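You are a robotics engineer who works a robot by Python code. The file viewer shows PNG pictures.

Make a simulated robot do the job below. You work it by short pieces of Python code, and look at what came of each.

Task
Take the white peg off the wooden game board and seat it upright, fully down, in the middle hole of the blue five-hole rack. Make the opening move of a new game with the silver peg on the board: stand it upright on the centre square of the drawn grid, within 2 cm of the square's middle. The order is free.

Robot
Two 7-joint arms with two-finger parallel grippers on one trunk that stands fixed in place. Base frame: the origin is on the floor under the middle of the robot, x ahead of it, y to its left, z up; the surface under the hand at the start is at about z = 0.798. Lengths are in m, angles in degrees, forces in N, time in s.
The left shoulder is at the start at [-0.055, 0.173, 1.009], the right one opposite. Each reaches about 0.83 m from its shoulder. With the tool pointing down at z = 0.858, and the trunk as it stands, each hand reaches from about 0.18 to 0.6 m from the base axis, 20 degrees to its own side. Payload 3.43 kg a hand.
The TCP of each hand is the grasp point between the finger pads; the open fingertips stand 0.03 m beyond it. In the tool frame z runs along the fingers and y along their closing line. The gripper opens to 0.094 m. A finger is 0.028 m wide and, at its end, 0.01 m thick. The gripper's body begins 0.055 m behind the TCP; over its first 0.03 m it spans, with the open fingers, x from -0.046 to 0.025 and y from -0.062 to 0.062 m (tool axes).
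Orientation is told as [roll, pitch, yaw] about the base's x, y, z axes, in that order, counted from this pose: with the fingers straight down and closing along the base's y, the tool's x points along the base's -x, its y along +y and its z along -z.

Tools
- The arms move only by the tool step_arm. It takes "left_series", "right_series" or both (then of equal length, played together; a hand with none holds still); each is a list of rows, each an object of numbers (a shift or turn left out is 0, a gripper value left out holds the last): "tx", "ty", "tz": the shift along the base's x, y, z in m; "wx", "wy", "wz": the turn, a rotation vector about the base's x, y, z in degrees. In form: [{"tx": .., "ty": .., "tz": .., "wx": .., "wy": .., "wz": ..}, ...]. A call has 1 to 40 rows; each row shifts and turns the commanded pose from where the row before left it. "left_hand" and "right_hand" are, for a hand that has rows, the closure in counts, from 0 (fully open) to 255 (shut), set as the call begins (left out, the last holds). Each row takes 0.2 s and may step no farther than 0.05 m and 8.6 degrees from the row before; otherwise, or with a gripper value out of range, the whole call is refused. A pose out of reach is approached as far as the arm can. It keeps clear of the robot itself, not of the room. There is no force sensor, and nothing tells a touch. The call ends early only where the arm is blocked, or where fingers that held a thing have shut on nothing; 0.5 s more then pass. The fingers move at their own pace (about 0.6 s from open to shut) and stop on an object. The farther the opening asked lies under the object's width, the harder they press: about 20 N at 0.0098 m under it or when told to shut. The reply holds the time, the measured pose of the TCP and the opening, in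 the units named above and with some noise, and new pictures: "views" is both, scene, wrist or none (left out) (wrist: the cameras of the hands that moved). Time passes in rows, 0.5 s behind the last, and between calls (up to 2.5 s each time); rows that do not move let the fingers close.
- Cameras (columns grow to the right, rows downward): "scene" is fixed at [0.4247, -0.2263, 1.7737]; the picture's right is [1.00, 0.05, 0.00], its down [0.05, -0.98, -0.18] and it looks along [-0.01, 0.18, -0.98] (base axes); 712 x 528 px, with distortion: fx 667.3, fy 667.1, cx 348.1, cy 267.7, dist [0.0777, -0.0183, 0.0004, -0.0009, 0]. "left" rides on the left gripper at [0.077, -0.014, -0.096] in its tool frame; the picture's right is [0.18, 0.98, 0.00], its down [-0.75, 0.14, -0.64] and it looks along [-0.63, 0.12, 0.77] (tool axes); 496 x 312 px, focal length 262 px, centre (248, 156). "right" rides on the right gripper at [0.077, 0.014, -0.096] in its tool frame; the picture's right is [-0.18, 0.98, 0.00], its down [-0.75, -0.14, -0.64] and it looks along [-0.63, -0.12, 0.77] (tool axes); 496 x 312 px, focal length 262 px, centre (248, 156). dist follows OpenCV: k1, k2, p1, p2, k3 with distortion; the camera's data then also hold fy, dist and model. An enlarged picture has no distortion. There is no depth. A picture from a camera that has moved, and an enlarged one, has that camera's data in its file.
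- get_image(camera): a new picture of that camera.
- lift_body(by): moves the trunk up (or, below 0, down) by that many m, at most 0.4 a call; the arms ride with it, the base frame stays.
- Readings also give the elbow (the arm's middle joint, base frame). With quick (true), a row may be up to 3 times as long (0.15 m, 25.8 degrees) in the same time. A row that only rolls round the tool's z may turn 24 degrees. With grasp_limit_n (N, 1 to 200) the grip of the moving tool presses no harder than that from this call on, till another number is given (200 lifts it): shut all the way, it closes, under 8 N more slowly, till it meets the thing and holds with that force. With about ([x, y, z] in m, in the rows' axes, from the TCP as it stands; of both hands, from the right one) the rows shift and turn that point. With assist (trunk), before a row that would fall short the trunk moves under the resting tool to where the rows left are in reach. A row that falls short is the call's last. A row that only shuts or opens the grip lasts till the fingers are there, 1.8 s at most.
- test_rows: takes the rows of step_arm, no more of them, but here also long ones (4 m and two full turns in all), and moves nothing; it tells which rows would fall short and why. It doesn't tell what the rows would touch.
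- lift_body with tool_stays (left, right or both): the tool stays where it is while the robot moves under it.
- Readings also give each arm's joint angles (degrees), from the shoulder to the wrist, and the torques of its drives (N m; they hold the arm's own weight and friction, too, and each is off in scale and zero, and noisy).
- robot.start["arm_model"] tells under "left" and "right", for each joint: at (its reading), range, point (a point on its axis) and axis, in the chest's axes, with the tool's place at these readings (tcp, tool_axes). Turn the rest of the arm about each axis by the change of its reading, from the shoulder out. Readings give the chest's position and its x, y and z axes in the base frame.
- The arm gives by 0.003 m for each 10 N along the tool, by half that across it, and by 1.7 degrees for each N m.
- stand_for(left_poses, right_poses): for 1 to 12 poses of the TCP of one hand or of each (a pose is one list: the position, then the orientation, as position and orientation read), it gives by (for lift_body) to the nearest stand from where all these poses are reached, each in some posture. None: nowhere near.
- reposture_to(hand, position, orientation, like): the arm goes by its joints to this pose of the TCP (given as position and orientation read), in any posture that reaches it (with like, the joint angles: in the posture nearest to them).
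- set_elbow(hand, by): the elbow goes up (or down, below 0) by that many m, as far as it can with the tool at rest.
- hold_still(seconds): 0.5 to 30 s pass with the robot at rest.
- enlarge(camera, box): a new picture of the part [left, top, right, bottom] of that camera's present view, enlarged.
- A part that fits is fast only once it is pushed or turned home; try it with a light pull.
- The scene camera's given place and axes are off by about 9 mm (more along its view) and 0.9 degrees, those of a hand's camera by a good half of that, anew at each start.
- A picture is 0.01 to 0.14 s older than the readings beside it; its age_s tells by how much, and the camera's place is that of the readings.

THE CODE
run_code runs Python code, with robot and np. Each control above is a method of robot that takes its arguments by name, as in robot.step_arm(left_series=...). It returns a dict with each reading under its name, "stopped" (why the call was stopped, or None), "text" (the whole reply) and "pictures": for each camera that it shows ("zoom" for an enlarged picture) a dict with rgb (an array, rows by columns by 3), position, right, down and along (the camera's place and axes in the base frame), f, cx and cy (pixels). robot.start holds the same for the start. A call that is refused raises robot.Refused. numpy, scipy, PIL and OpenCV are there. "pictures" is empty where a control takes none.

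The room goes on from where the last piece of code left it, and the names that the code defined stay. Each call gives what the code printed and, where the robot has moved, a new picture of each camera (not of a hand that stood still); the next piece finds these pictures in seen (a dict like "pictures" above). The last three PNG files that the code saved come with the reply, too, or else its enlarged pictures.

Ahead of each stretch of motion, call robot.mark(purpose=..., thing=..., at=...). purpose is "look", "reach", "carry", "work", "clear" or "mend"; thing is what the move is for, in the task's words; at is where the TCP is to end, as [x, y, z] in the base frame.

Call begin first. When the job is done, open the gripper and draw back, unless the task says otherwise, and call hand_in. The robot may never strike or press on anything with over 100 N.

Request:
begin()

```text
The code runs in /workdir/runs/start0.
time_s: 0.0
left_position: [0.2919, 0.0554, 1.1636]
left_orientation: [0.0, 0.0, 0.0]
left_finger_gap: 0.0939
left_joint angles: [-38.8, 9.3, 1.7, 82.4, -20.7, 95.0, 38.5]
left_joint torques: [-2.76, -7.59, 3.73, -6.04, 0.11, 0.04, 0.11]
left_elbow: [0.0542, 0.2272, 1.3071]
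right_position: [0.3756, -0.2075, 1.1323]
right_orientation: [0.1, -0.1, 0.0]
right_finger_gap: 0.0944
right_joint angles: [-15.4, 11.9, -1.0, 72.3, -21.1, 92.5, 11.4]
right_joint torques: [-4.02, -11.04, 1.69, -5.05, -0.02, 0.0, -0.14]
right_elbow: [0.0813, -0.2562, 1.2903]
trunk travel left (down, up): [-0.285, 0.05]
chest position: [-0.0849, -0.0005, 1.0136]
chest axes: [[0.9904, -0.0004, -0.1385], [0.0004, 1.0, 0.0], [0.1385, -0.0001, 0.9904]]
at 0 s; pictures: scene, right, left
```

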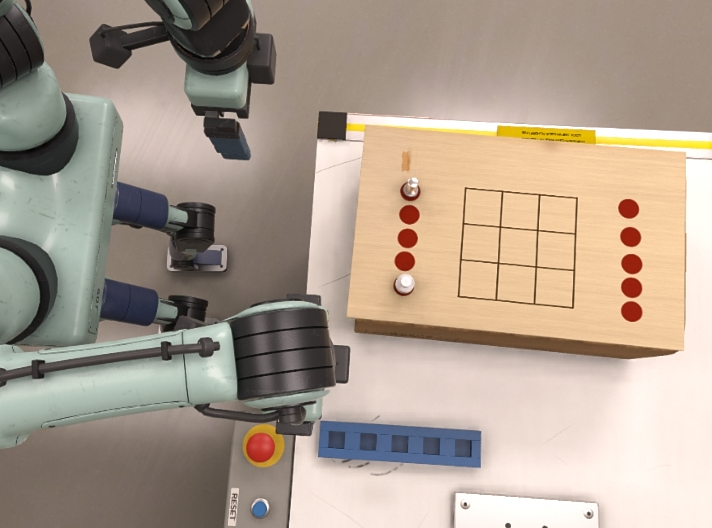

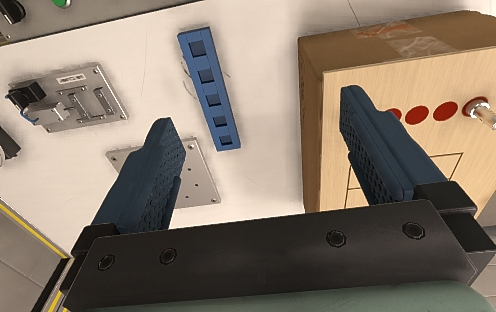

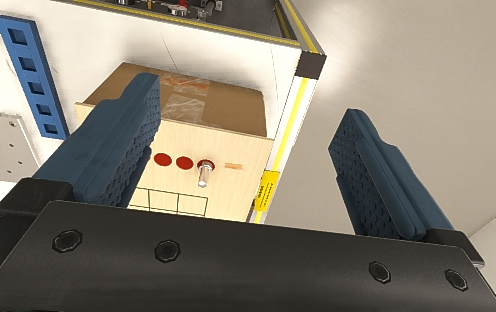

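```python
print(robot.start.keys())
for k,v in robot.start['pictures'].items():
    print(k,{a:b for a,b in v.items() if a!='rgb'})
print(robot.start['arm_model'])
z1=robot.enlarge(camera='scene',box=[360,150,480,310])
z2=robot.enlarge(camera='scene',box=[310,390,490,500])
z3=robot.enlarge(camera='scene',box=[440,170,600,320])
for z in (z1,z2,z3):
    print(z['text']);print({a:(b if a!='rgb' else b.shape) for a,b in z['pictures']['zoom'].items()})
```

```text
dict_keys(['stopped', 'text', 'time_s', 'left_position', 'left_orientation', 'left_finger_gap', 'left_joint angles', 'left_joint torques', 'left_elbow', 'right_position', 'right_orientation', 'right_finger_gap', 'right_joint angles', 'right_joint torques', 'right_elbow', 'trunk travel left (down, up)', 'chest position', 'chest axes', 'pictures', 'arm_model'])
scene {'position': array([ 0.4247, -0.2263,  1.7737]), 'right': array([0.9986, 0.0531, 0.    ]), 'down': array([ 0.0522, -0.982 , -0.1816]), 'along': array([-0.0096,  0.1813, -0.9834]), 'f': 667.3, 'cx': 348.1, 'cy': 267.7, 'fy': 667.1, 'dist': array([ 0.0777, -0.0183,  0.0004, -0.0009,  0.    ]), 'model': 'radial', 'age_s': 0.021}
right {'position': array([ 0.2988, -0.1947,  1.228 ]), 'right': array([1.849e-01, 9.828e-01, 6.000e-04]), 'down': array([ 0.7531, -0.1421,  0.6425]), 'along': array([ 0.6314, -0.1183, -0.7663]), 'f': 262.4, 'cx': 248.0, 'cy': 156.0, 'age_s': 0.029}
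left {'position': array([0.2152, 0.0399, 1.2603]), 'right': array([-1.84e-01,  9.83e-01, -7.00e-04]), 'down': array([0.7527, 0.1414, 0.6432]), 'along': array([ 0.6323,  0.1178, -0.7657]), 'f': 262.4, 'cx': 248.0, 'cy': 156.0, 'age_s': 0.018}
{'left': {'at': [-38.83, 9.29, 1.67, 82.39, -20.73, 95.05, 38.45], 'range': [[-129.0, 129.0], [-84.0, 118.0], [-147.0, 147.0], [2.0, 147.0], [-164.0, 164.0], [-115.0, 115.0], [-172.0, 172.0]], 'point': [[0.03, 0.1192, -0.1485], [0.03, 0.1734, 0.0], [0.0422, 0.197, 0.093], [0.0972, 0.2285, 0.3125], [0.1705, 0.1812, 0.3646], [0.3243, 0.0558, 0.4041], [0.334, 0.0558, 0.3347]], 'axis': [[0.0, 0.3429, 0.9394], [0.627, 0.7318, -0.2671], [-0.1258, -0.2433, -0.9618], [0.6492, 0.7129, -0.2652], [-0.7602, 0.6197, -0.195], [0.6162, 0.7829, 0.0861], [-0.1384, 0.0, 0.9904]], 'slides': [False, False, False, False, False, False, False], 'tcp': [0.3527, 0.0558, 0.201], 'tool_axes': [[-0.9904, 0.0004, -0.1384], [0.0004, 1.0, 0.0001], [0.1384, 0.0, -0.9904]]}, 'right': {'at': [-15.37, 11.91, -1.04, 72.34, -21.11, 92.48, 11.43], 'range': [[-129.0, 129.0], [-84.0, 118.0], [-147.0, 147.0], [2.0, 147.0], [-164.0, 164.0], [-115.0, 115.0], [-172.0, 172.0]], 'point': [[0.03, -0.1192, -0.1485], [0.03, -0.1734, 0.0], [0.0492, -0.2009, 0.0907], [0.1278, -0.2545, 0.2985], [0.2161, -0.2485, 0.3484], [0.4111, -0.2085, 0.3846], [0.4209, -0.2085, 0.3153]], 'axis': [[0.0, 0.3429, -0.9394], [-0.2651, 0.9058, 0.3306], [0.1989, -0.2841, 0.9379], [-0.2479, 0.9113, 0.3287], [0.9638, 0.1976, 0.1789], [-0.1959, 0.9802, -0.0273], [0.139, 0.0002, -0.9903]], 'slides': [False, False, False, False, False, False, False], 'tcp': [0.4396, -0.2085, 0.1816], 'tool_axes': [[-0.9903, 0.0004, -0.139], [0.0004, 1.0, 0.0002], [0.139, 0.0002, -0.9903]]}}
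3.29 times; it has an f, cx and cy of its own
{'position': array([ 0.4247, -0.2263,  1.7737]), 'right': array([0.9986, 0.0531, 0.    ]), 'down': array([ 0.0522, -0.982 , -0.1816]), 'along': array([-0.0096,  0.1813, -0.9834]), 'f': 2197.7, 'cx': 119.6, 'cy': 386.7, 'age_s': 0.021, 'rgb': (526, 712, 3)}
3.98 times; it has an f, cx and cy of its own
{'position': array([ 0.4247, -0.2263,  1.7737]), 'right': array([0.9986, 0.0531, 0.    ]), 'down': array([ 0.0522, -0.982 , -0.1816]), 'along': array([-0.0096,  0.1813, -0.9834]), 'f': 2652.9, 'cx': 150.8, 'cy': -436.2, 'age_s': 0.021, 'rgb': (526, 712, 3)}
3.51 times; it has an f, cx and cy of its own
{'position': array([ 0.4247, -0.2263,  1.7737]), 'right': array([0.9986, 0.0531, 0.    ]), 'down': array([ 0.0522, -0.982 , -0.1816]), 'along': array([-0.0096,  0.1813, -0.9834]), 'f': 2344.1, 'cx': -243.3, 'cy': 342.4, 'age_s': 0.021, 'rgb': (526, 712, 3)}
at 0 s; pictures: 002_zoom.png, 003_zoom.png, 004_zoom.png
```

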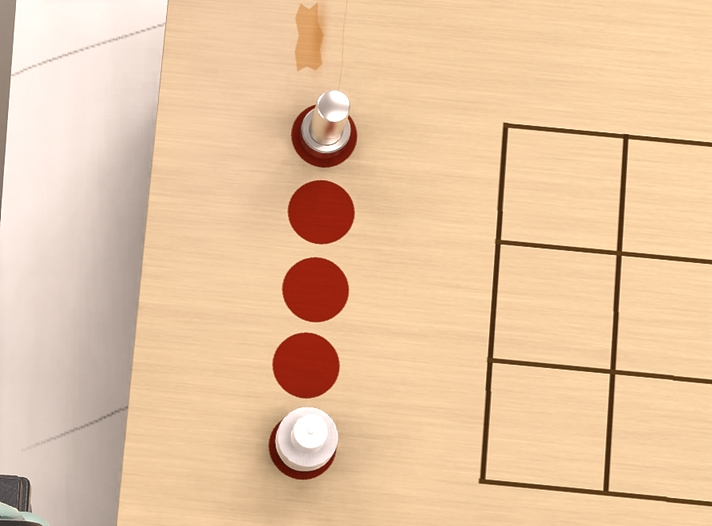

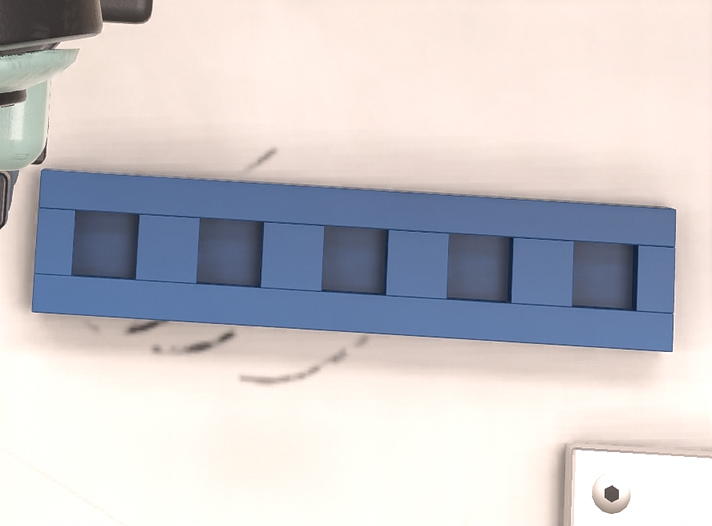

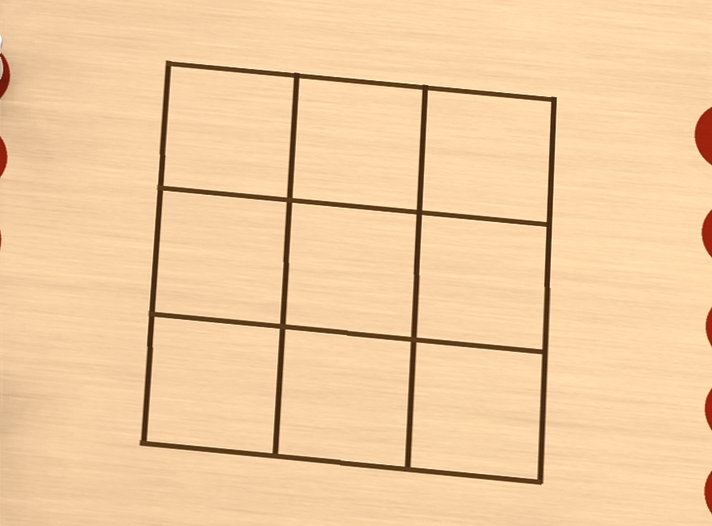

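```python
z4=robot.enlarge(camera='left',box=[130,130,290,230])
z5=robot.enlarge(camera='right',box=[376,70,496,160])
z6=robot.enlarge(camera='right',box=[140,20,300,160])
for z in (z4,z5,z6):
    print(z['text']);print({a:(b if a!='rgb' else b.shape) for a,b in z['pictures']['zoom'].items()})
```

```text
3.10 times; it has an f, cx and cy of its own
{'position': array([0.2152, 0.0399, 1.2603]), 'right': array([-1.84e-01,  9.83e-01, -7.00e-04]), 'down': array([0.7527, 0.1414, 0.6432]), 'along': array([ 0.6323,  0.1178, -0.7657]), 'f': 813.3, 'cx': 365.8, 'cy': 81.6, 'age_s': 0.018, 'rgb': (312, 496, 3)}
3.47 times; it has an f, cx and cy of its own
{'position': array([ 0.2988, -0.1947,  1.228 ]), 'right': array([1.849e-01, 9.828e-01, 6.000e-04]), 'down': array([ 0.7531, -0.1421,  0.6425]), 'along': array([ 0.6314, -0.1183, -0.7663]), 'f': 909.5, 'cx': -363.7, 'cy': 298.1, 'age_s': 0.029, 'rgb': (312, 496, 3)}
2.23 times; it has an f, cx and cy of its own
{'position': array([ 0.2988, -0.1947,  1.228 ]), 'right': array([1.849e-01, 9.828e-01, 6.000e-04]), 'down': array([ 0.7531, -0.1421,  0.6425]), 'along': array([ 0.6314, -0.1183, -0.7663]), 'f': 584.7, 'cx': 310.4, 'cy': 303.1, 'age_s': 0.029, 'rgb': (312, 496, 3)}
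at 0 s; pictures: 005_zoom.png, 006_zoom.png, 007_zoom.png
```

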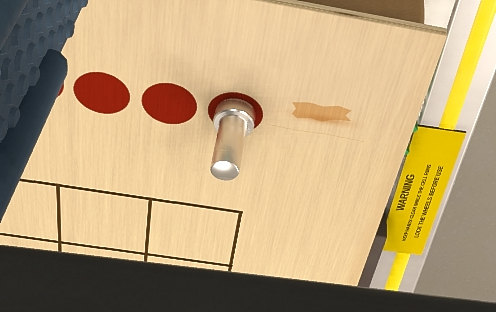

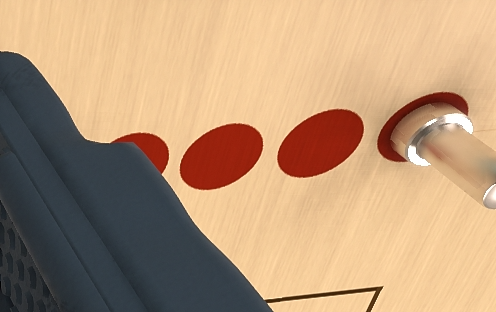

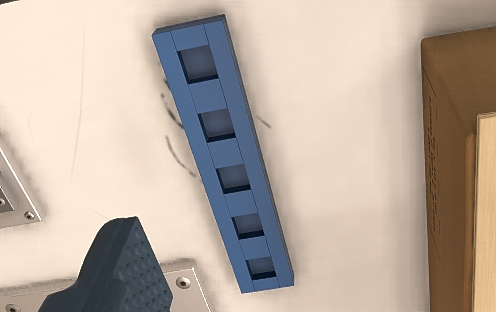

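```python
import cv2
from PIL import Image
def ray(p,u,v):
    if 'dist' in p and p.get('dist') is not None:
        K=np.array([[p['f'],0,p['cx']],[0,p.get('fy',p['f']),p['cy']],[0,0,1]])
        x,y=cv2.undistortPoints(np.array([[[u,v]]],float),K,np.array(p['dist']))[0,0]
    else:
        x=(u-p['cx'])/p['f'];y=(v-p['cy'])/p['f']
    d=p['along']+x*p['right']+y*p['down']
    return np.array(p['position']),d/np.linalg.norm(d)
def onz(p,u,v,z):
    o,d=ray(p,u,v);return o+d*(z-o[2])/d[2]
def tri(obs):
    A=np.zeros((3,3));b=np.zeros(3);R=[ray(*o) for o in obs]
    for o,d in R:
        M=np.eye(3)-np.outer(d,d);A+=M;b+=M@o
    X=np.linalg.solve(A,b)
    return X,[round(float(np.linalg.norm(np.cross(X-o,d))),4) for o,d in R]
def proj(p,X):
    d=np.array(X)-p['position'];z=d@p['along']
    return np.array([p['cx']+p['f']*(d@p['right'])/z,p['cy']+p['f']*(d@p['down'])/z])
Z=lambda z:z['pictures']['zoom']
np.set_printoptions(precision=4,suppress=True)
print('c2',tri([(Z(z1),321.5,212),(Z(z4),169,103),(Z(z5),321,143)]))
print('c3',tri([(Z(z1),315.5,289.5),(Z(z4),101.5,93),(Z(z5),222,156)]))
print('g',tri([(Z(z1),505,125),(Z(z4),241,212),(Z(z5),381,288)]))
print('c2 hands',tri([(Z(z4),169,103),(Z(z5),321,143)]))
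print('c3 hands',tri([(Z(z4),101.5,93),(Z(z5),222,156)]))
print('g hands',tri([(Z(z4),241,212),(Z(z5),381,288)]))
print('silver top',tri([(Z(z1),333,105),(Z(z4),225,170)]))
print('rack',tri([(Z(z2),41,169),(Z(z6),223,18)]),tri([(Z(z2),32,311),(Z(z6),152,34)]),tri([(Z(z2),673,351),(Z(z6),241,293)]),tri([(Z(z2),675,209),(Z(z6),293,287)]))
```

```text
c2 (array([ 0.4886, -0.0054,  0.9683]), [0.0016, 0.0012, 0.0018])
c3 (array([ 0.4872, -0.0364,  0.9693]), [0.0013, 0.0015, 0.0017])
g (array([0.5578, 0.0338, 0.9693]), [0.0028, 0.0015, 0.0014])
c2 hands (array([ 0.4867, -0.0051,  0.9701]), [0.0011, 0.0011])
c3 hands (array([ 0.4849, -0.0363,  0.9715]), [0.0011, 0.0011])
g hands (array([0.5578, 0.0353, 0.9697]), [0.0001, 0.0001])
silver top (array([0.4898, 0.0253, 1.0035]), [0.0011, 0.0011])
rack (array([ 0.3882, -0.2684,  0.8204]), [0.0003, 0.0003]) (array([ 0.3882, -0.3161,  0.8236]), [0.0001, 0.0001]) (array([ 0.6109, -0.3171,  0.8209]), [0.0007, 0.0007]) (array([ 0.6099, -0.2692,  0.8248]), [0.0006, 0.0006])
at 0 s; pictures: none, as the robot has not moved
```

```python
a1=robot.enlarge(camera='scene',box=[374,261,434,305])
a2=robot.enlarge(camera='scene',box=[381,166,441,210])
a3=robot.enlarge(camera='left',box=[175,153,235,193])
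for z in (a1,a2,a3):
    print(z['text']);print({a:(b if a!='rgb' else b.shape) for a,b in z['pictures']['zoom'].items()})
```

```text
11.88 times; it has an f, cx and cy of its own
{'position': array([ 0.4247, -0.2263,  1.7737]), 'right': array([0.9986, 0.0531, 0.    ]), 'down': array([ 0.0522, -0.982 , -0.1816]), 'along': array([-0.0096,  0.1813, -0.9834]), 'f': 7926.5, 'cx': -307.4, 'cy': 81.3, 'age_s': 0.021, 'rgb': (526, 712, 3)}
11.88 times; it has an f, cx and cy of its own
{'position': array([ 0.4247, -0.2263,  1.7737]), 'right': array([0.9986, 0.0531, 0.    ]), 'down': array([ 0.0522, -0.982 , -0.1816]), 'along': array([-0.0096,  0.1813, -0.9834]), 'f': 7926.5, 'cx': -390.3, 'cy': 1208.1, 'age_s': 0.021, 'rgb': (526, 712, 3)}
7.80 times; it has an f, cx and cy of its own
{'position': array([0.2152, 0.0399, 1.2603]), 'right': array([-0.184 ,  0.983 , -0.0007]), 'down': array([0.7527, 0.1414, 0.6432]), 'along': array([ 0.6323,  0.1178, -0.7657]), 'f': 2046.4, 'cx': 583.4, 'cy': 23.4, 'age_s': 0.018, 'rgb': (312, 496, 3)}
at 0 s; pictures: 008_zoom.png, 009_zoom.png, 010_zoom.png
```

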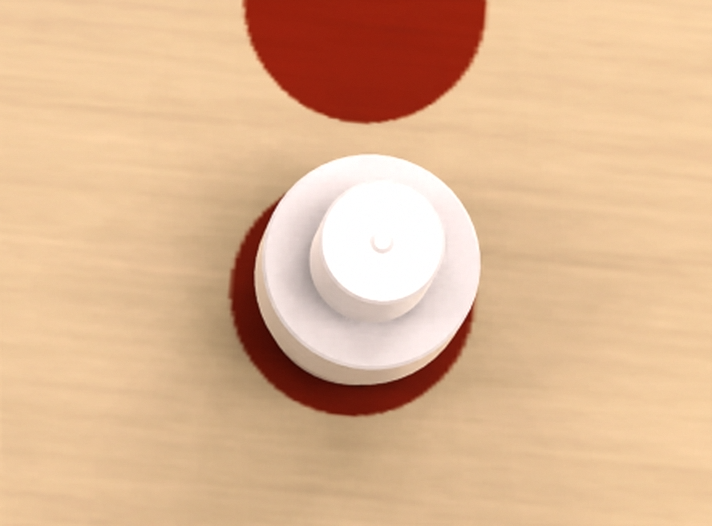

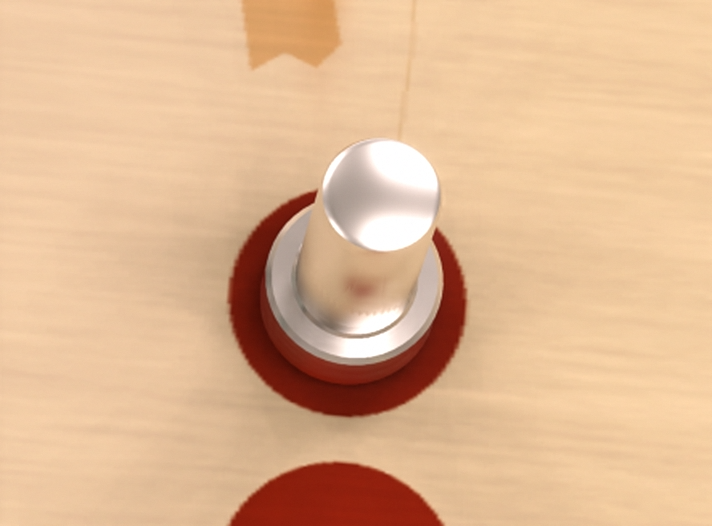

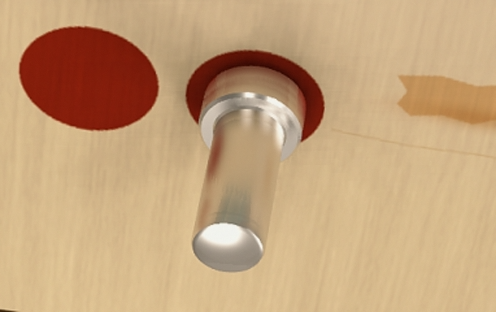

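```python
b1=robot.enlarge(camera='scene',box=[360,414,440,474])
b2=robot.enlarge(camera='right',box=[183,80,243,118])
b3=robot.enlarge(camera='left',box=[0,10,110,150])
for z in (b1,b2,b3):
    print(z['text']);print({a:(b if a!='rgb' else b.shape) for a,b in z['pictures']['zoom'].items()})
```

```text
8.88 times; it has an f, cx and cy of its own
{'position': array([ 0.4247, -0.2263,  1.7737]), 'right': array([0.9986, 0.0531, 0.    ]), 'down': array([ 0.0522, -0.982 , -0.1816]), 'along': array([-0.0096,  0.1813, -0.9834]), 'f': 5927.8, 'cx': -103.1, 'cy': -1293.4, 'age_s': 0.021, 'rgb': (526, 712, 3)}
8.21 times; it has an f, cx and cy of its own
{'position': array([ 0.2988, -0.1947,  1.228 ]), 'right': array([0.1849, 0.9828, 0.0006]), 'down': array([ 0.7531, -0.1421,  0.6425]), 'along': array([ 0.6314, -0.1183, -0.7663]), 'f': 2154.1, 'cx': 535.4, 'cy': 624.0, 'age_s': 0.029, 'rgb': (312, 496, 3)}
2.23 times; it has an f, cx and cy of its own
{'position': array([0.2152, 0.0399, 1.2603]), 'right': array([-0.184 ,  0.983 , -0.0007]), 'down': array([0.7527, 0.1414, 0.6432]), 'along': array([ 0.6323,  0.1178, -0.7657]), 'f': 584.7, 'cx': 552.7, 'cy': 325.4, 'age_s': 0.018, 'rgb': (312, 496, 3)}
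at 0 s; pictures: 011_zoom.png, 012_zoom.png, 013_zoom.png
```

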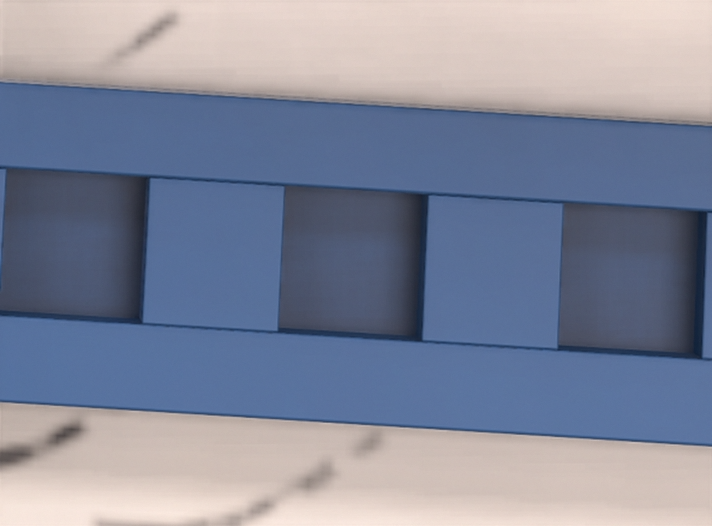

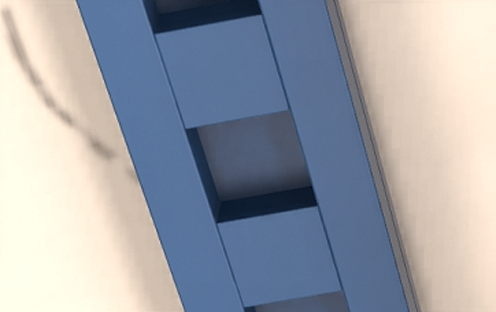

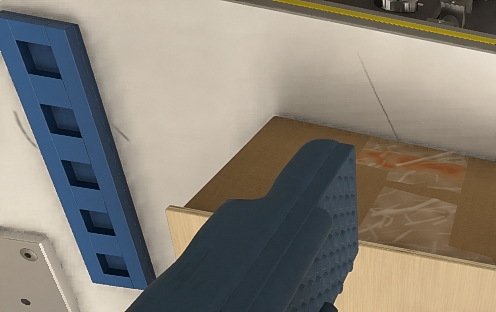

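```python
S=Z(b1);R=Z(b2)
cs=[((284,186),(291,110)),((428,195),(318,206)),((423,341),(219,223)),((278,331),(186,129))]
P=[]
for s,r in cs:
    X,e=tri([(S,*s),(R,*r)]);P.append(X);print(X,e)
P=np.array(P);print(P.mean(0),[np.linalg.norm(P[i]-P[(i+1)%4]) for i in range(4)])
for d in (0.01,0.012,0.015,0.02):
    print(d,proj(R,P[2]-[0,0,d])-proj(R,P[2]))
print('obs',np.array([220,201])-[219,223])
print('white circle',onz(Z(a1),353,296,0.969))
for h in (0.01,0.015,0.02,0.025,0.03,0.036,0.04):
    print(h,onz(Z(a1),369,261,0.969+h),onz(Z(a1),383,241,0.969+h))
print('silver',onz(Z(a2),350,297,0.969),onz(Z(a2),381,195,1.004))
g=[onz(Z(z3),*q,0.969) for q in [(290,200),(420,212),(414,339.5),(283,326)]]
print(g,np.mean(g,0))
print(robot.stand_for(left_poses=[[0.49,0.025,1.01,0,0,0],[0.625,-0.038,1.01,0,0,0],[0.625,-0.038,1.07,0,0,0]])['text'])
print(robot.stand_for(right_poses=[[0.49,0.025,1.01,0,0,0],[0.625,-0.038,1.01,0,0,0],[0.625,-0.038,1.07,0,0,0]])['text'])
print(robot.stand_for(right_poses=[[0.485,-0.097,1.02,0,0,0],[0.5,-0.293,0.85,0,0,0]])['text'])
```

```text
[ 0.4883 -0.2815  0.8229] [0.0006, 0.0006]
[ 0.5108 -0.2817  0.8227] [0.0006, 0.0006]
[ 0.511  -0.3036  0.8223] [0.0008, 0.0008]
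[ 0.4882 -0.3035  0.8234] [0.0004, 0.0004]
[ 0.4996 -0.2926  0.8228] [np.float64(0.022487914486306552), np.float64(0.02194507690429269), np.float64(0.02278613958514585), np.float64(0.022034076211891695)]
0.01 [  5.2425 -23.1208]
0.012 [  6.2703 -27.6539]
0.015 [  7.7995 -34.398 ]
0.02 [ 10.3151 -45.4926]
obs [  1 -22]
white circle [ 0.4858 -0.0967  0.969 ]
0.01 [ 0.4865 -0.0947  0.979 ] [ 0.4878 -0.0925  0.979 ]
0.015 [ 0.4861 -0.0955  0.984 ] [ 0.4874 -0.0934  0.984 ]
0.02 [ 0.4857 -0.0963  0.989 ] [ 0.4871 -0.0942  0.989 ]
0.025 [ 0.4853 -0.0972  0.994 ] [ 0.4867 -0.0951  0.994 ]
0.03 [ 0.4849 -0.098   0.999 ] [ 0.4863 -0.0959  0.999 ]
0.036 [ 0.4845 -0.099   1.005 ] [ 0.4858 -0.0969  1.005 ]
0.04 [ 0.4842 -0.0996  1.009 ] [ 0.4855 -0.0976  1.009 ]
silver [0.4896 0.0238 0.969 ] [0.4895 0.0238 1.004 ]
[array([ 0.6021, -0.0169,  0.969 ]), array([ 0.648 , -0.0188,  0.969 ]), array([ 0.646 , -0.0647,  0.969 ]), array([ 0.6002, -0.0624,  0.969 ])] [ 0.6241 -0.0407  0.969 ]
by: None
by: None
by: 0.0
at 0 s; pictures: scene
```

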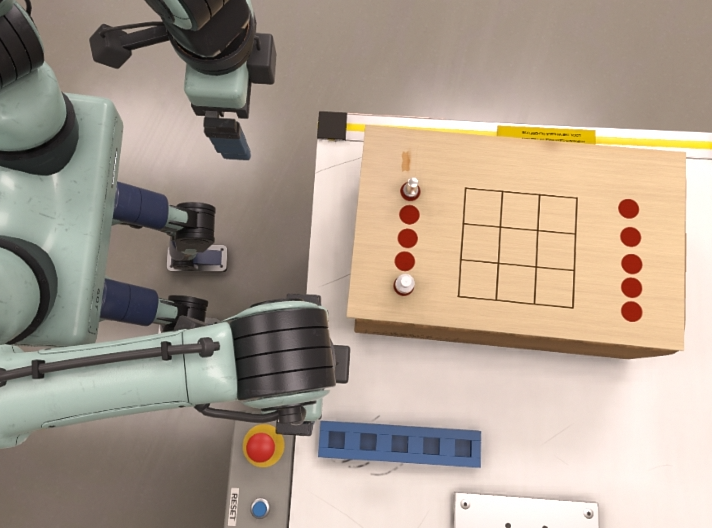

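```python
for p in (-10,-15,-20,-25,-30,-40):
    for hand,yaw in (('left',0),('left',-15),('right',0),('right',10)):
        r=robot.stand_for(**{hand+'_poses':[[0.48,0.025,1.005,0,p,yaw],[0.615,-0.038,1.005,0,p,yaw],[0.61,-0.038,1.045,0,p,yaw]]})
        print(p,hand,yaw,r['text'])
print(robot.test_rows(right_series=[{'tx':0.485-0.3756,'ty':-0.097+0.2075,'tz':1.08-1.1323},{'tz':-0.06},{'tz':0.04},{'tx':0.015,'ty':-0.196},{'tz':-0.2}])['text'])
print(robot.test_rows(left_series=[{'tx':0.46-0.2919,'ty':0.024-0.0554,'tz':1.06-1.1636,'wy':-25},{'tx':0.02,'tz':-0.055},{'tz':0.03},{'tx':0.135,'ty':-0.064},{'tz':-0.03}])['text'])
```

```text
-10 left 0 by: None
-10 left -15 by: None
-10 right 0 by: None
-10 right 10 by: None
-15 left 0 by: None
-15 left -15 by: None
-15 right 0 by: None
-15 right 10 by: None
-20 left 0 by: None
-20 left -15 by: None
-20 right 0 by: None
-20 right 10 by: None
-25 left 0 by: None
-25 left -15 by: None
-25 right 0 by: None
-25 right 10 by: None
-30 left 0 by: None
-30 left -15 by: None
-30 right 0 by: None
-30 right 10 by: None
-40 left 0 by: None
-40 left -15 by: None
-40 right 0 by: None
-40 right 10 by: None
every row is in reach
left hand would fall short: row 4, 5 (row 4: the arm is stretched; short by 0.035 m and 0.0 degrees; the last pose is in reach with the trunk moved by 0.05 m; with assist the robot looks for a place from which the rows are in reach)
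at 0 s; pictures: scene
```

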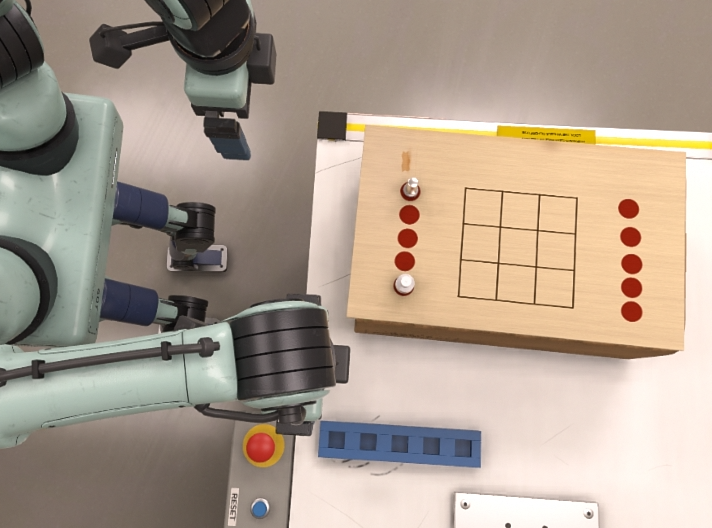

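```python
from scipy.spatial.transform import Rotation as Rot
R0=np.diag([-1.,1,-1])
def Rtool(rpy): return Rot.from_euler('xyz',rpy,degrees=True).as_matrix()@R0
def row(dp,w=(0,0,0)): return dict(tx=float(dp[0]),ty=float(dp[1]),tz=float(dp[2]),wx=float(w[0]),wy=float(w[1]),wz=float(w[2]))
sil=np.array([0.4896,0.0238,0.969]);ctr=np.array([0.6241,-0.0407,0.969])
for hand in ('left','right'):
  p0=np.array(robot.start[hand+'_position'])
  for p in (-25,-30,-35,-40,-45,-50):
    for yaw in ((0,-18) if hand=='left' else (0,12)):
        Rt=Rtool([0,p,yaw]);w=Rot.from_matrix(Rt@R0.T).as_rotvec(degrees=True)
        g=sil+[0,0,0.024]-Rt[:,2]*0.018; q=g+ctr-sil
        W=[p0,g-Rt[:,2]*0.06,g,g+[0,0,.025],q+[0,0,.025],q]
        rows=[row(W[i+1]-W[i],w if i==0 else (0,0,0)) for i in range(5)]
        print(hand,p,yaw,robot.test_rows(**{hand+'_series':rows})['text'][:200])
```

```text
left -25 0 left hand would fall short: row 4, 5 (row 4: the arm is stretched; short by 0.036 m and 0.0 degrees; the last pose is in reach with the trunk moved by 0.05 m; with assist the robot looks for a place f
left -25 -18 left hand would fall short: row 4, 5 (row 4: the arm is stretched; short by 0.031 m and 0.0 degrees; the last pose is in reach with the trunk moved by 0.05 m; with assist the robot looks for a place f
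left -30 0 left hand would fall short: row 4, 5 (row 4: the arm is stretched; short by 0.016 m and 0.0 degrees; the last pose is in reach with the trunk moved by 0.05 m; with assist the robot looks for a place f
left -30 -18 left hand would fall short: row 4 (row 4: the arm is stretched; short by 0.011 m and 0.0 degrees; the last pose is in reach with the trunk moved by 0.05 m; with assist the robot looks for a place from
left -35 0 every row is in reach
left -35 -18 every row is in reach
left -40 0 every row is in reach
left -40 -18 every row is in reach
left -45 0 every row is in reach
left -45 -18 every row is in reach
left -50 0 every row is in reach
left -50 -18 every row is in reach
right -25 0 right hand would fall short: row 1, 4, 5 (row 1: the arm would meet the other arm; short by 0.011 m and 1.0 degrees; the last pose is in reach with the trunk moved by 0.05 m; with assist the robot loo
right -25 12 right hand would fall short: row 4 (row 4: the arm is stretched; short by 0.013 m and 0.0 degrees; another posture of the arm reaches the last pose; with assist the robot looks for a place from which 
right -30 0 right hand would fall short: row 1, 2, 3 (row 1: the arm would meet the other arm; short by 0.042 m and 5.0 degrees; another posture of the arm reaches the last pose; with assist the robot looks for a
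right -30 12 right hand would fall short: row 1 (row 1: the arm would meet the other arm; short by 0.011 m and 1.0 degrees; another posture of the arm reaches the last pose; with assist the robot looks for a place
right -35 0 right hand would fall short: row 1, 2, 3 (row 1: the arm would meet the other arm; short by 0.057 m and 8.0 degrees; another posture of the arm reaches the last pose; with assist the robot looks for a
right -35 12 right hand would fall short: row 1, 2, 3 (row 1: the arm would meet the other arm; short by 0.031 m and 5.0 degrees; another posture of the arm reaches the last pose; with assist the robot looks for a
right -40 0 right hand would fall short: row 1, 2, 3, 4 (row 1: the arm would meet the other arm; short by 0.069 m and 11.0 degrees; another posture of the arm reaches the last pose; with assist the robot looks f
right -40 12 right hand would fall short: row 1, 2, 3 (row 1: the arm would meet the other arm; short by 0.04 m and 7.0 degrees; another posture of the arm reaches the last pose; with assist the robot looks for a 
right -45 0 right hand would fall short: row 1, 2, 3, 4 (row 1: the arm would meet the other arm; short by 0.075 m and 14.0 degrees; another posture of the arm reaches the last pose; with assist the robot looks f
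right -45 12 right hand would fall short: row 1, 2, 3, 4 (row 1: the arm would meet the other arm; short by 0.041 m and 8.0 degrees; another posture of the arm reaches the last pose; with assist the robot looks fo
right -50 0 right hand would fall short: row 1, 2, 3, 4 (row 1: the arm would meet the other arm; short by 0.077 m and 15.0 degrees; another posture of the arm reaches the last pose; with assist the robot looks f
right -50 12 right hand would fall short: row 1, 2, 3, 4 (row 1: the arm would meet the other arm; short by 0.041 m and 9.0 degrees; another posture of the arm reaches the last pose; with assist the robot looks fo
at 0 s; pictures: scene
```

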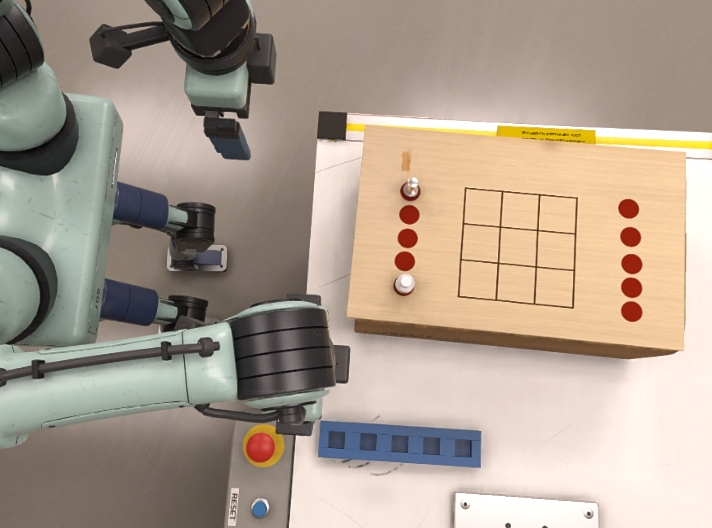

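```python
def mosaic(cam,n=4,region=None):
    W,H=(712,528) if cam=='scene' else (496,312)
    base=robot.start['pictures'][cam]
    f=base['f']*n;cx=base['cx']*n;cy=base['cy']*n
    out=np.zeros((H*n,W*n,3),np.uint8);ps=[]
    for i in range(n):
        for j in range(n):
            box=[W*j/n,H*i/n,W*(j+1)/n,H*(i+1)/n]
            if region is not None and (box[2]<=region[0] or box[0]>=region[2] or box[3]<=region[1] or box[1]>=region[3]): continue
            p=Z(robot.enlarge(camera=cam,box=[int(round(b)) for b in box]));ps.append(p)
            s=f/p['f'];M=np.array([[s,0,cx-s*p['cx']],[0,s,cy-s*p['cy']]])
            w=cv2.warpAffine(p['rgb'],M,(W*n,H*n),flags=cv2.INTER_LINEAR,borderMode=cv2.BORDER_REPLICATE)
            m=cv2.warpAffine(np.ones(p['rgb'].shape[:2],np.uint8),M,(W*n,H*n),flags=cv2.INTER_NEAREST)
            out[m>0]=w[m>0]
    d={k:np.mean([p[k] for p in ps],0) for k in ('position','right','down','along')}
    d.update(f=f,cx=cx,cy=cy,rgb=out,tiles=[(p['f'],p['cx'],p['cy']) for p in ps])
    return d
def crop(p,box,s,name):
    im=Image.fromarray(p['rgb']).crop(box);im=im.resize((int(im.width*s),int(im.height*s)),Image.BICUBIC);im.save(name)
MR0=mosaic('right');ML0=mosaic('left');MS0=mosaic('scene',4)
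print(MR0['tiles'])
Image.fromarray(MR0['rgb']).save('mr0.png');Image.fromarray(ML0['rgb']).save('ml0.png')
```

```text
[(1049.4, 992.0, 624.0), (1049.4, 496.0, 624.0), (1049.4, 0.0, 624.0), (1049.4, -496.0, 624.0), (1049.4, 992.0, 312.0), (1049.4, 496.0, 312.0), (1049.4, 0.0, 312.0), (1049.4, -496.0, 312.0), (1049.4, 992.0, 0.0), (1049.4, 496.0, 0.0), (1049.4, 0.0, 0.0), (1049.4, -496.0, 0.0), (1049.4, 992.0, -312.0), (1049.4, 496.0, -312.0), (1049.4, 0.0, -312.0), (1049.4, -496.0, -312.0)]
at 0 s; pictures: mr0.png, ml0.png
```

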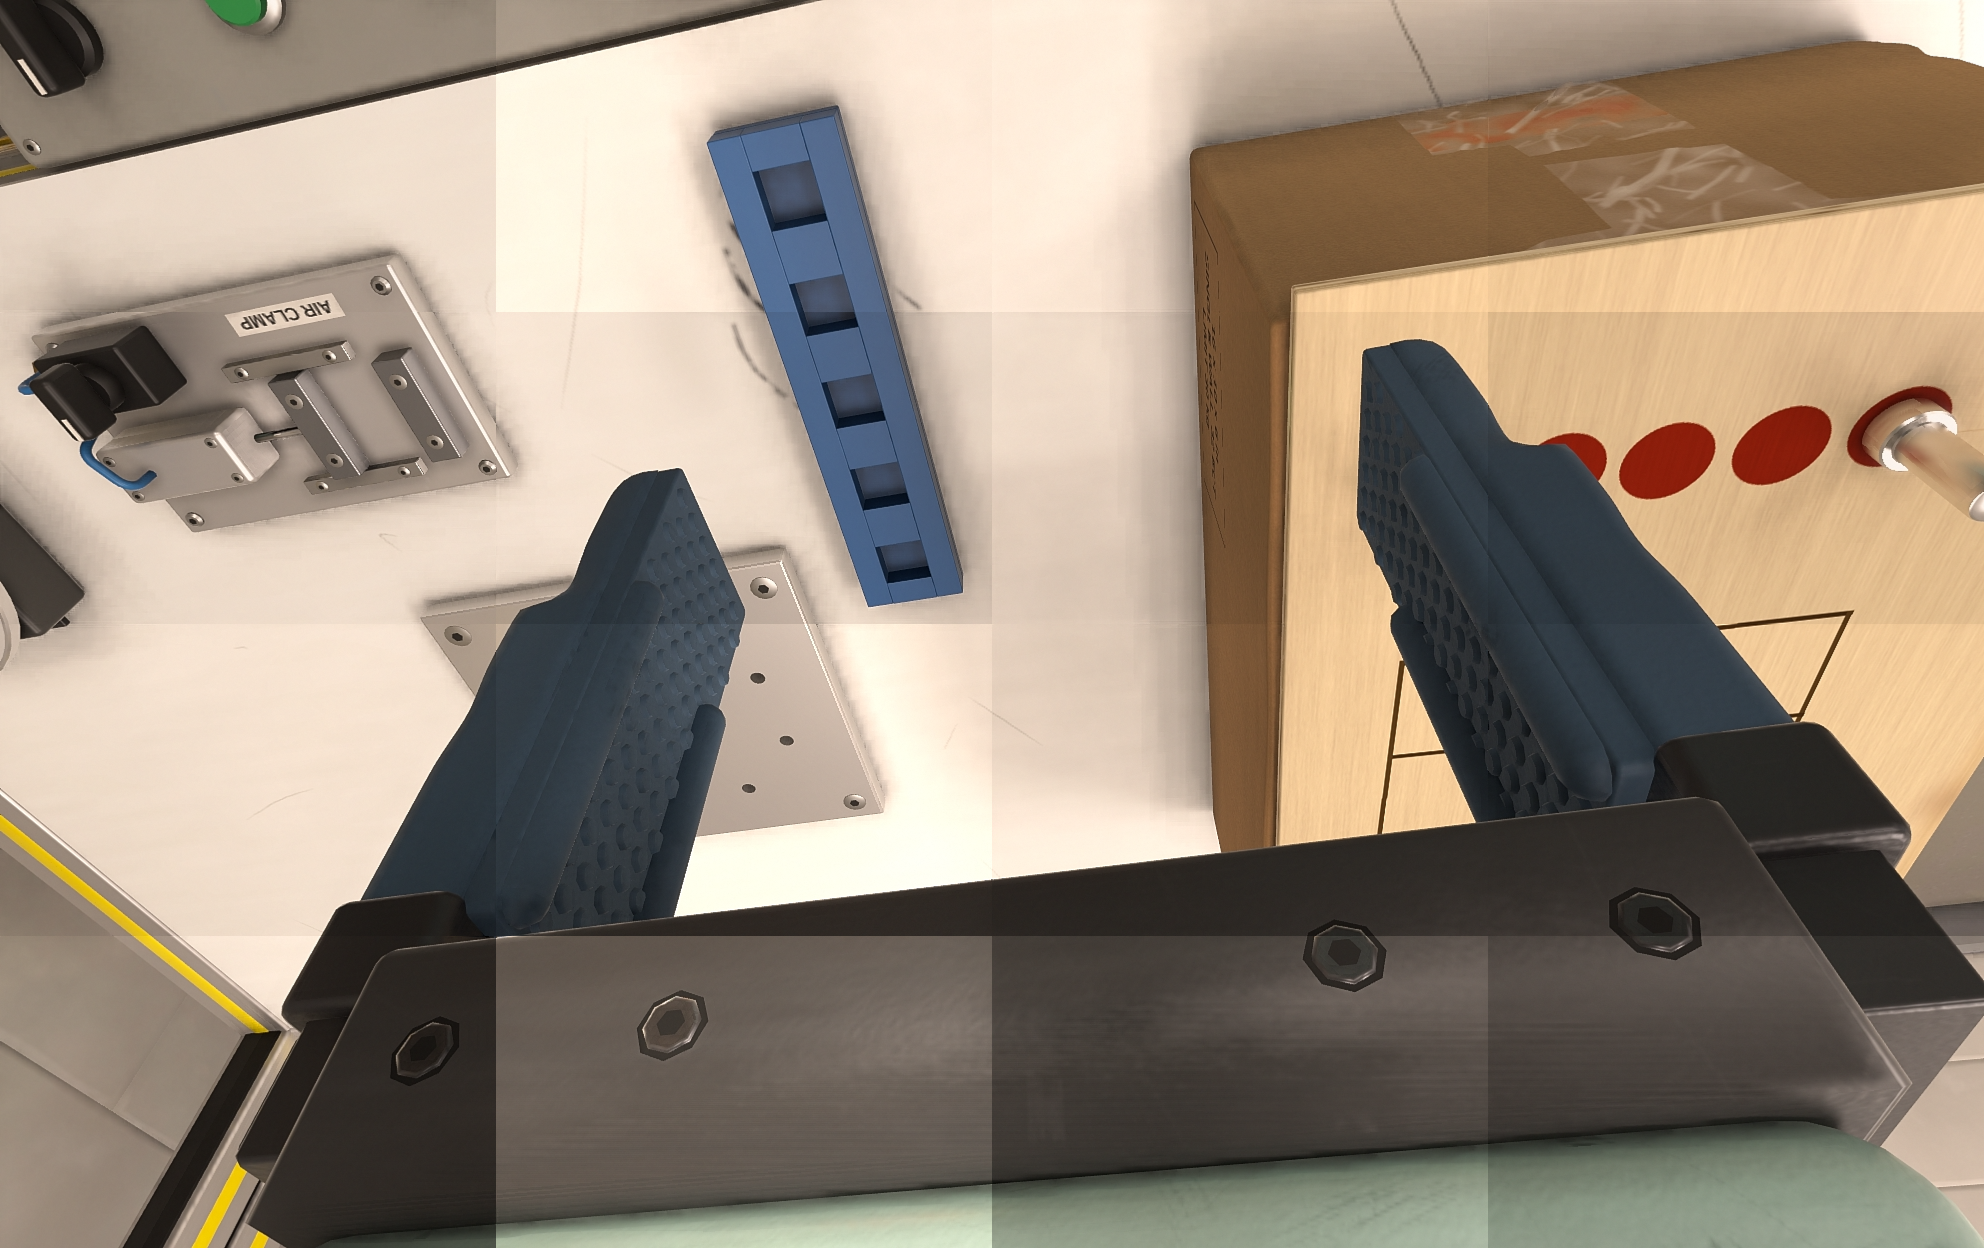

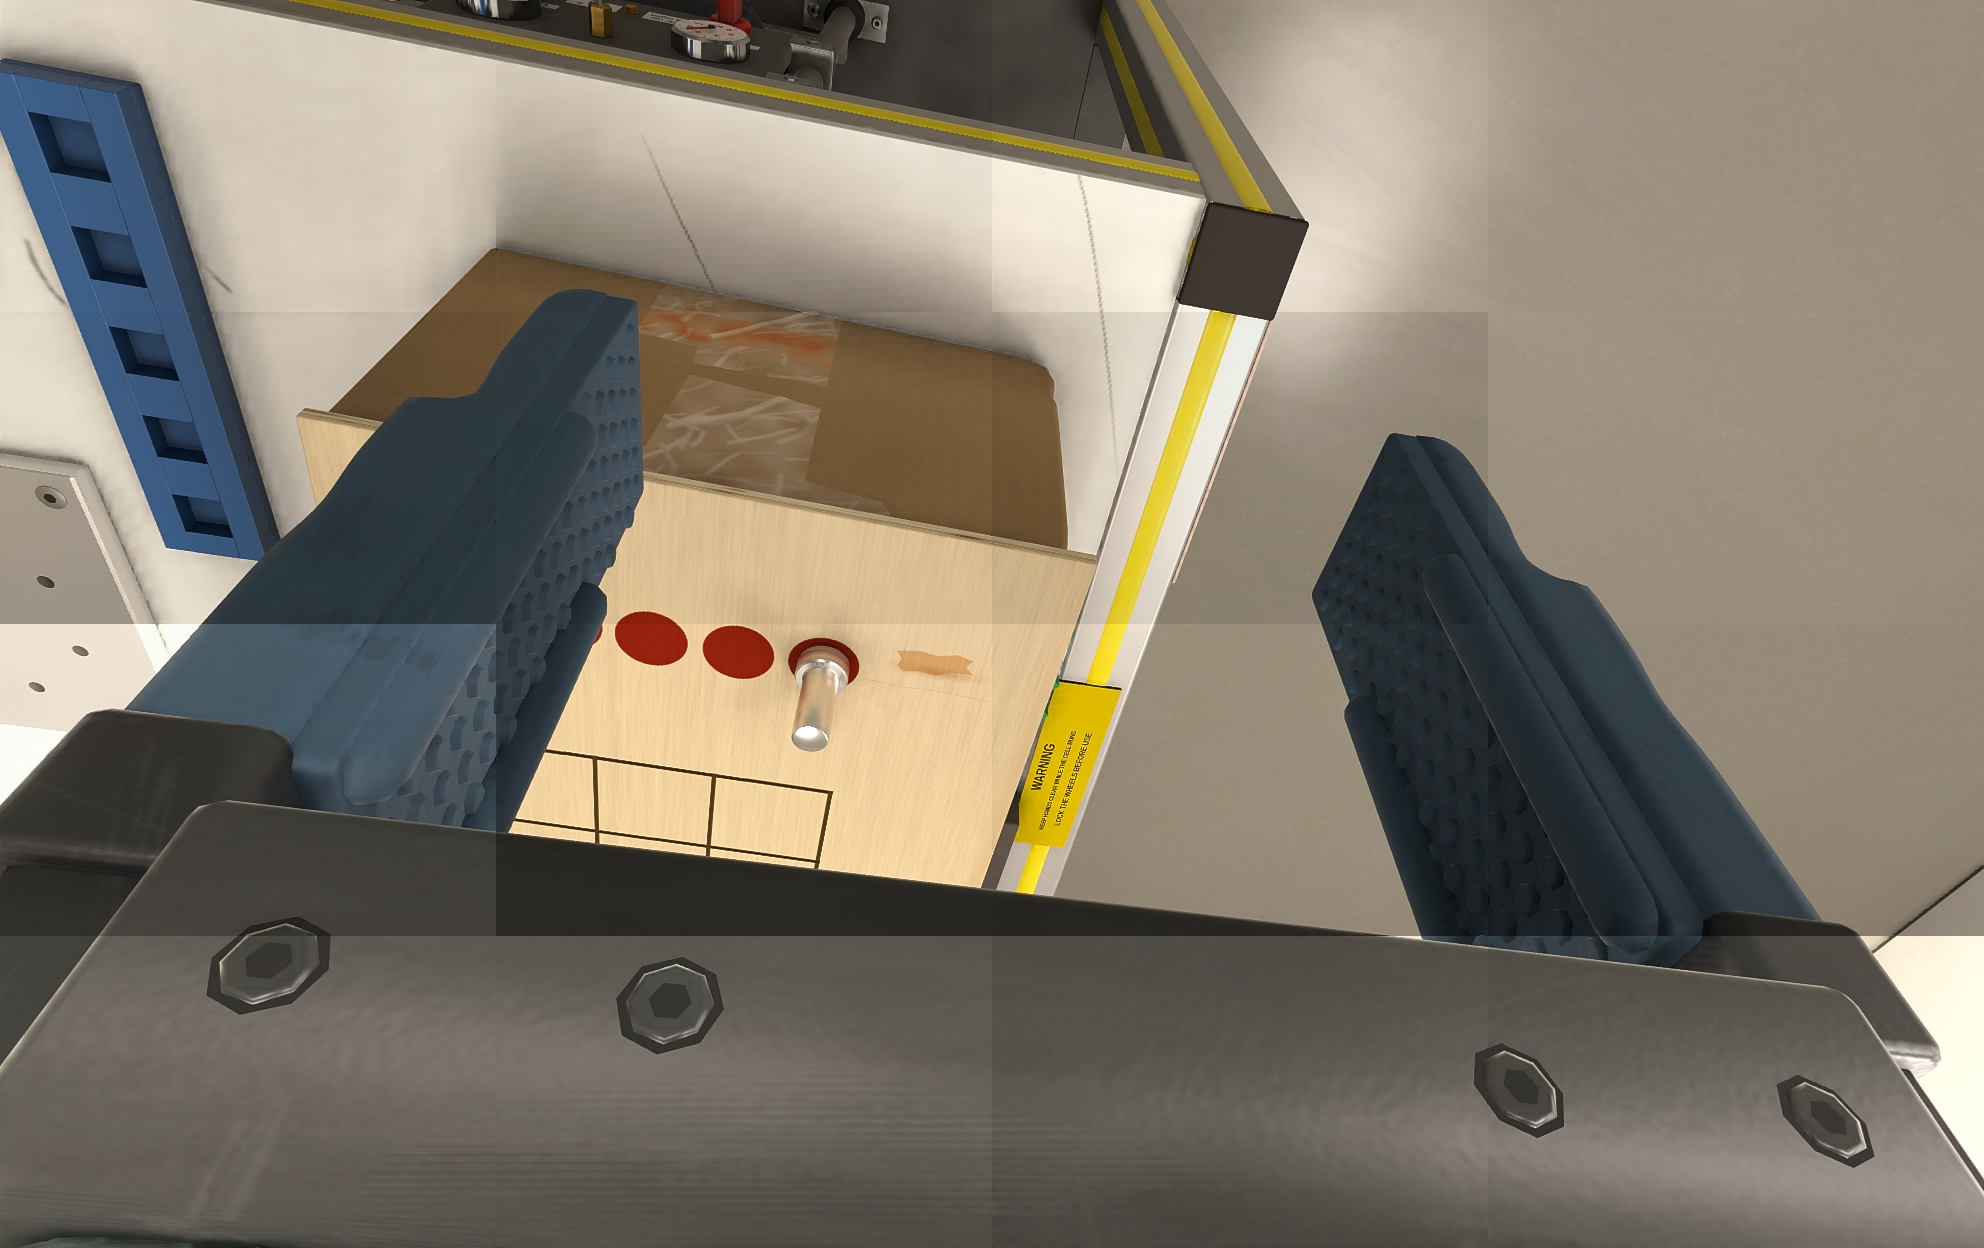

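```python
cur={h:dict(p=np.array(robot.start[h+'_position'],float),R=R0.copy()) for h in('left','right')}
def plan(hand,pts,rpy=None,speed=0.035,n=None,smooth=0.0,nmin=3,rot_frac=1.0):
    P=np.array([cur[hand]['p']]+[np.array(p,float) for p in pts])
    if smooth>0 and len(P)>2:
        Q=[P[0]]
        for i in range(1,len(P)-1):
            a=P[i-1]-P[i];b=P[i+1]-P[i]
            ra=min(smooth,np.linalg.norm(a)*.5);rb=min(smooth,np.linalg.norm(b)*.5)
            A=P[i]+a/np.linalg.norm(a)*ra;B=P[i]+b/np.linalg.norm(b)*rb
            Q+=[(1-t)**2*A+2*t*(1-t)*P[i]+t*t*B for t in np.linspace(0,1,12)]
        P=np.array(Q+[P[-1]])
    s=np.r_[0,np.cumsum(np.linalg.norm(np.diff(P,axis=0),axis=1))]
    Rn=cur[hand]['R'] if rpy is None else Rtool(rpy)
    w=Rot.from_matrix(Rn@cur[hand]['R'].T).as_rotvec(degrees=True)
    if n is None: n=max(nmin,int(np.ceil(1.5*s[-1]/speed)),int(np.ceil(1.5*np.linalg.norm(w)/7/rot_frac)))
    t=np.linspace(0,1,n+1);u=3*t**2-2*t**3
    tr=np.clip(t/rot_frac,0,1);ur=3*tr**2-2*tr**3
    X=np.array([np.interp(u*s[-1],s,P[:,k]) for k in range(3)]).T
    return [row(X[i+1]-X[i],w*(ur[i+1]-ur[i])) for i in range(n)],P[-1],Rn
def go(hand,pts,rpy=None,grip=None,extra={},**kw):
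    rows,pe,Rn=plan(hand,pts,rpy,**kw)
    a={hand+'_series':rows};a.update(extra)
    if grip is not None:a[hand+'_hand']=grip
    r=robot.step_arm(**a)
    cur[hand]=dict(p=pe,R=Rn)
    print(r['stopped'],'cmd',pe,[r[hand+k] for k in('_position','_orientation','_finger_gap','_joint torques')],r['chest position'])
    return r
robot.mark(purpose='reach',thing='white peg',at=[0.486,-0.097,1.023])
r1=go('right',[[0.478,-0.099,1.058]],grip=125)
MR1=mosaic('right');Image.fromarray(MR1['rgb']).save('mr1.png')
```

```text
None cmd [ 0.478 -0.099  1.058] [[0.4779, -0.0999, 1.0581], [0.1, -0.1, -0.1], 0.0482, [-6.22, -16.28, 1.28, -4.97, -0.03, -0.08, -0.11]] [-0.0849, -0.0005, 1.0136]
at 2 s; pictures: scene, right, mr1.png
```

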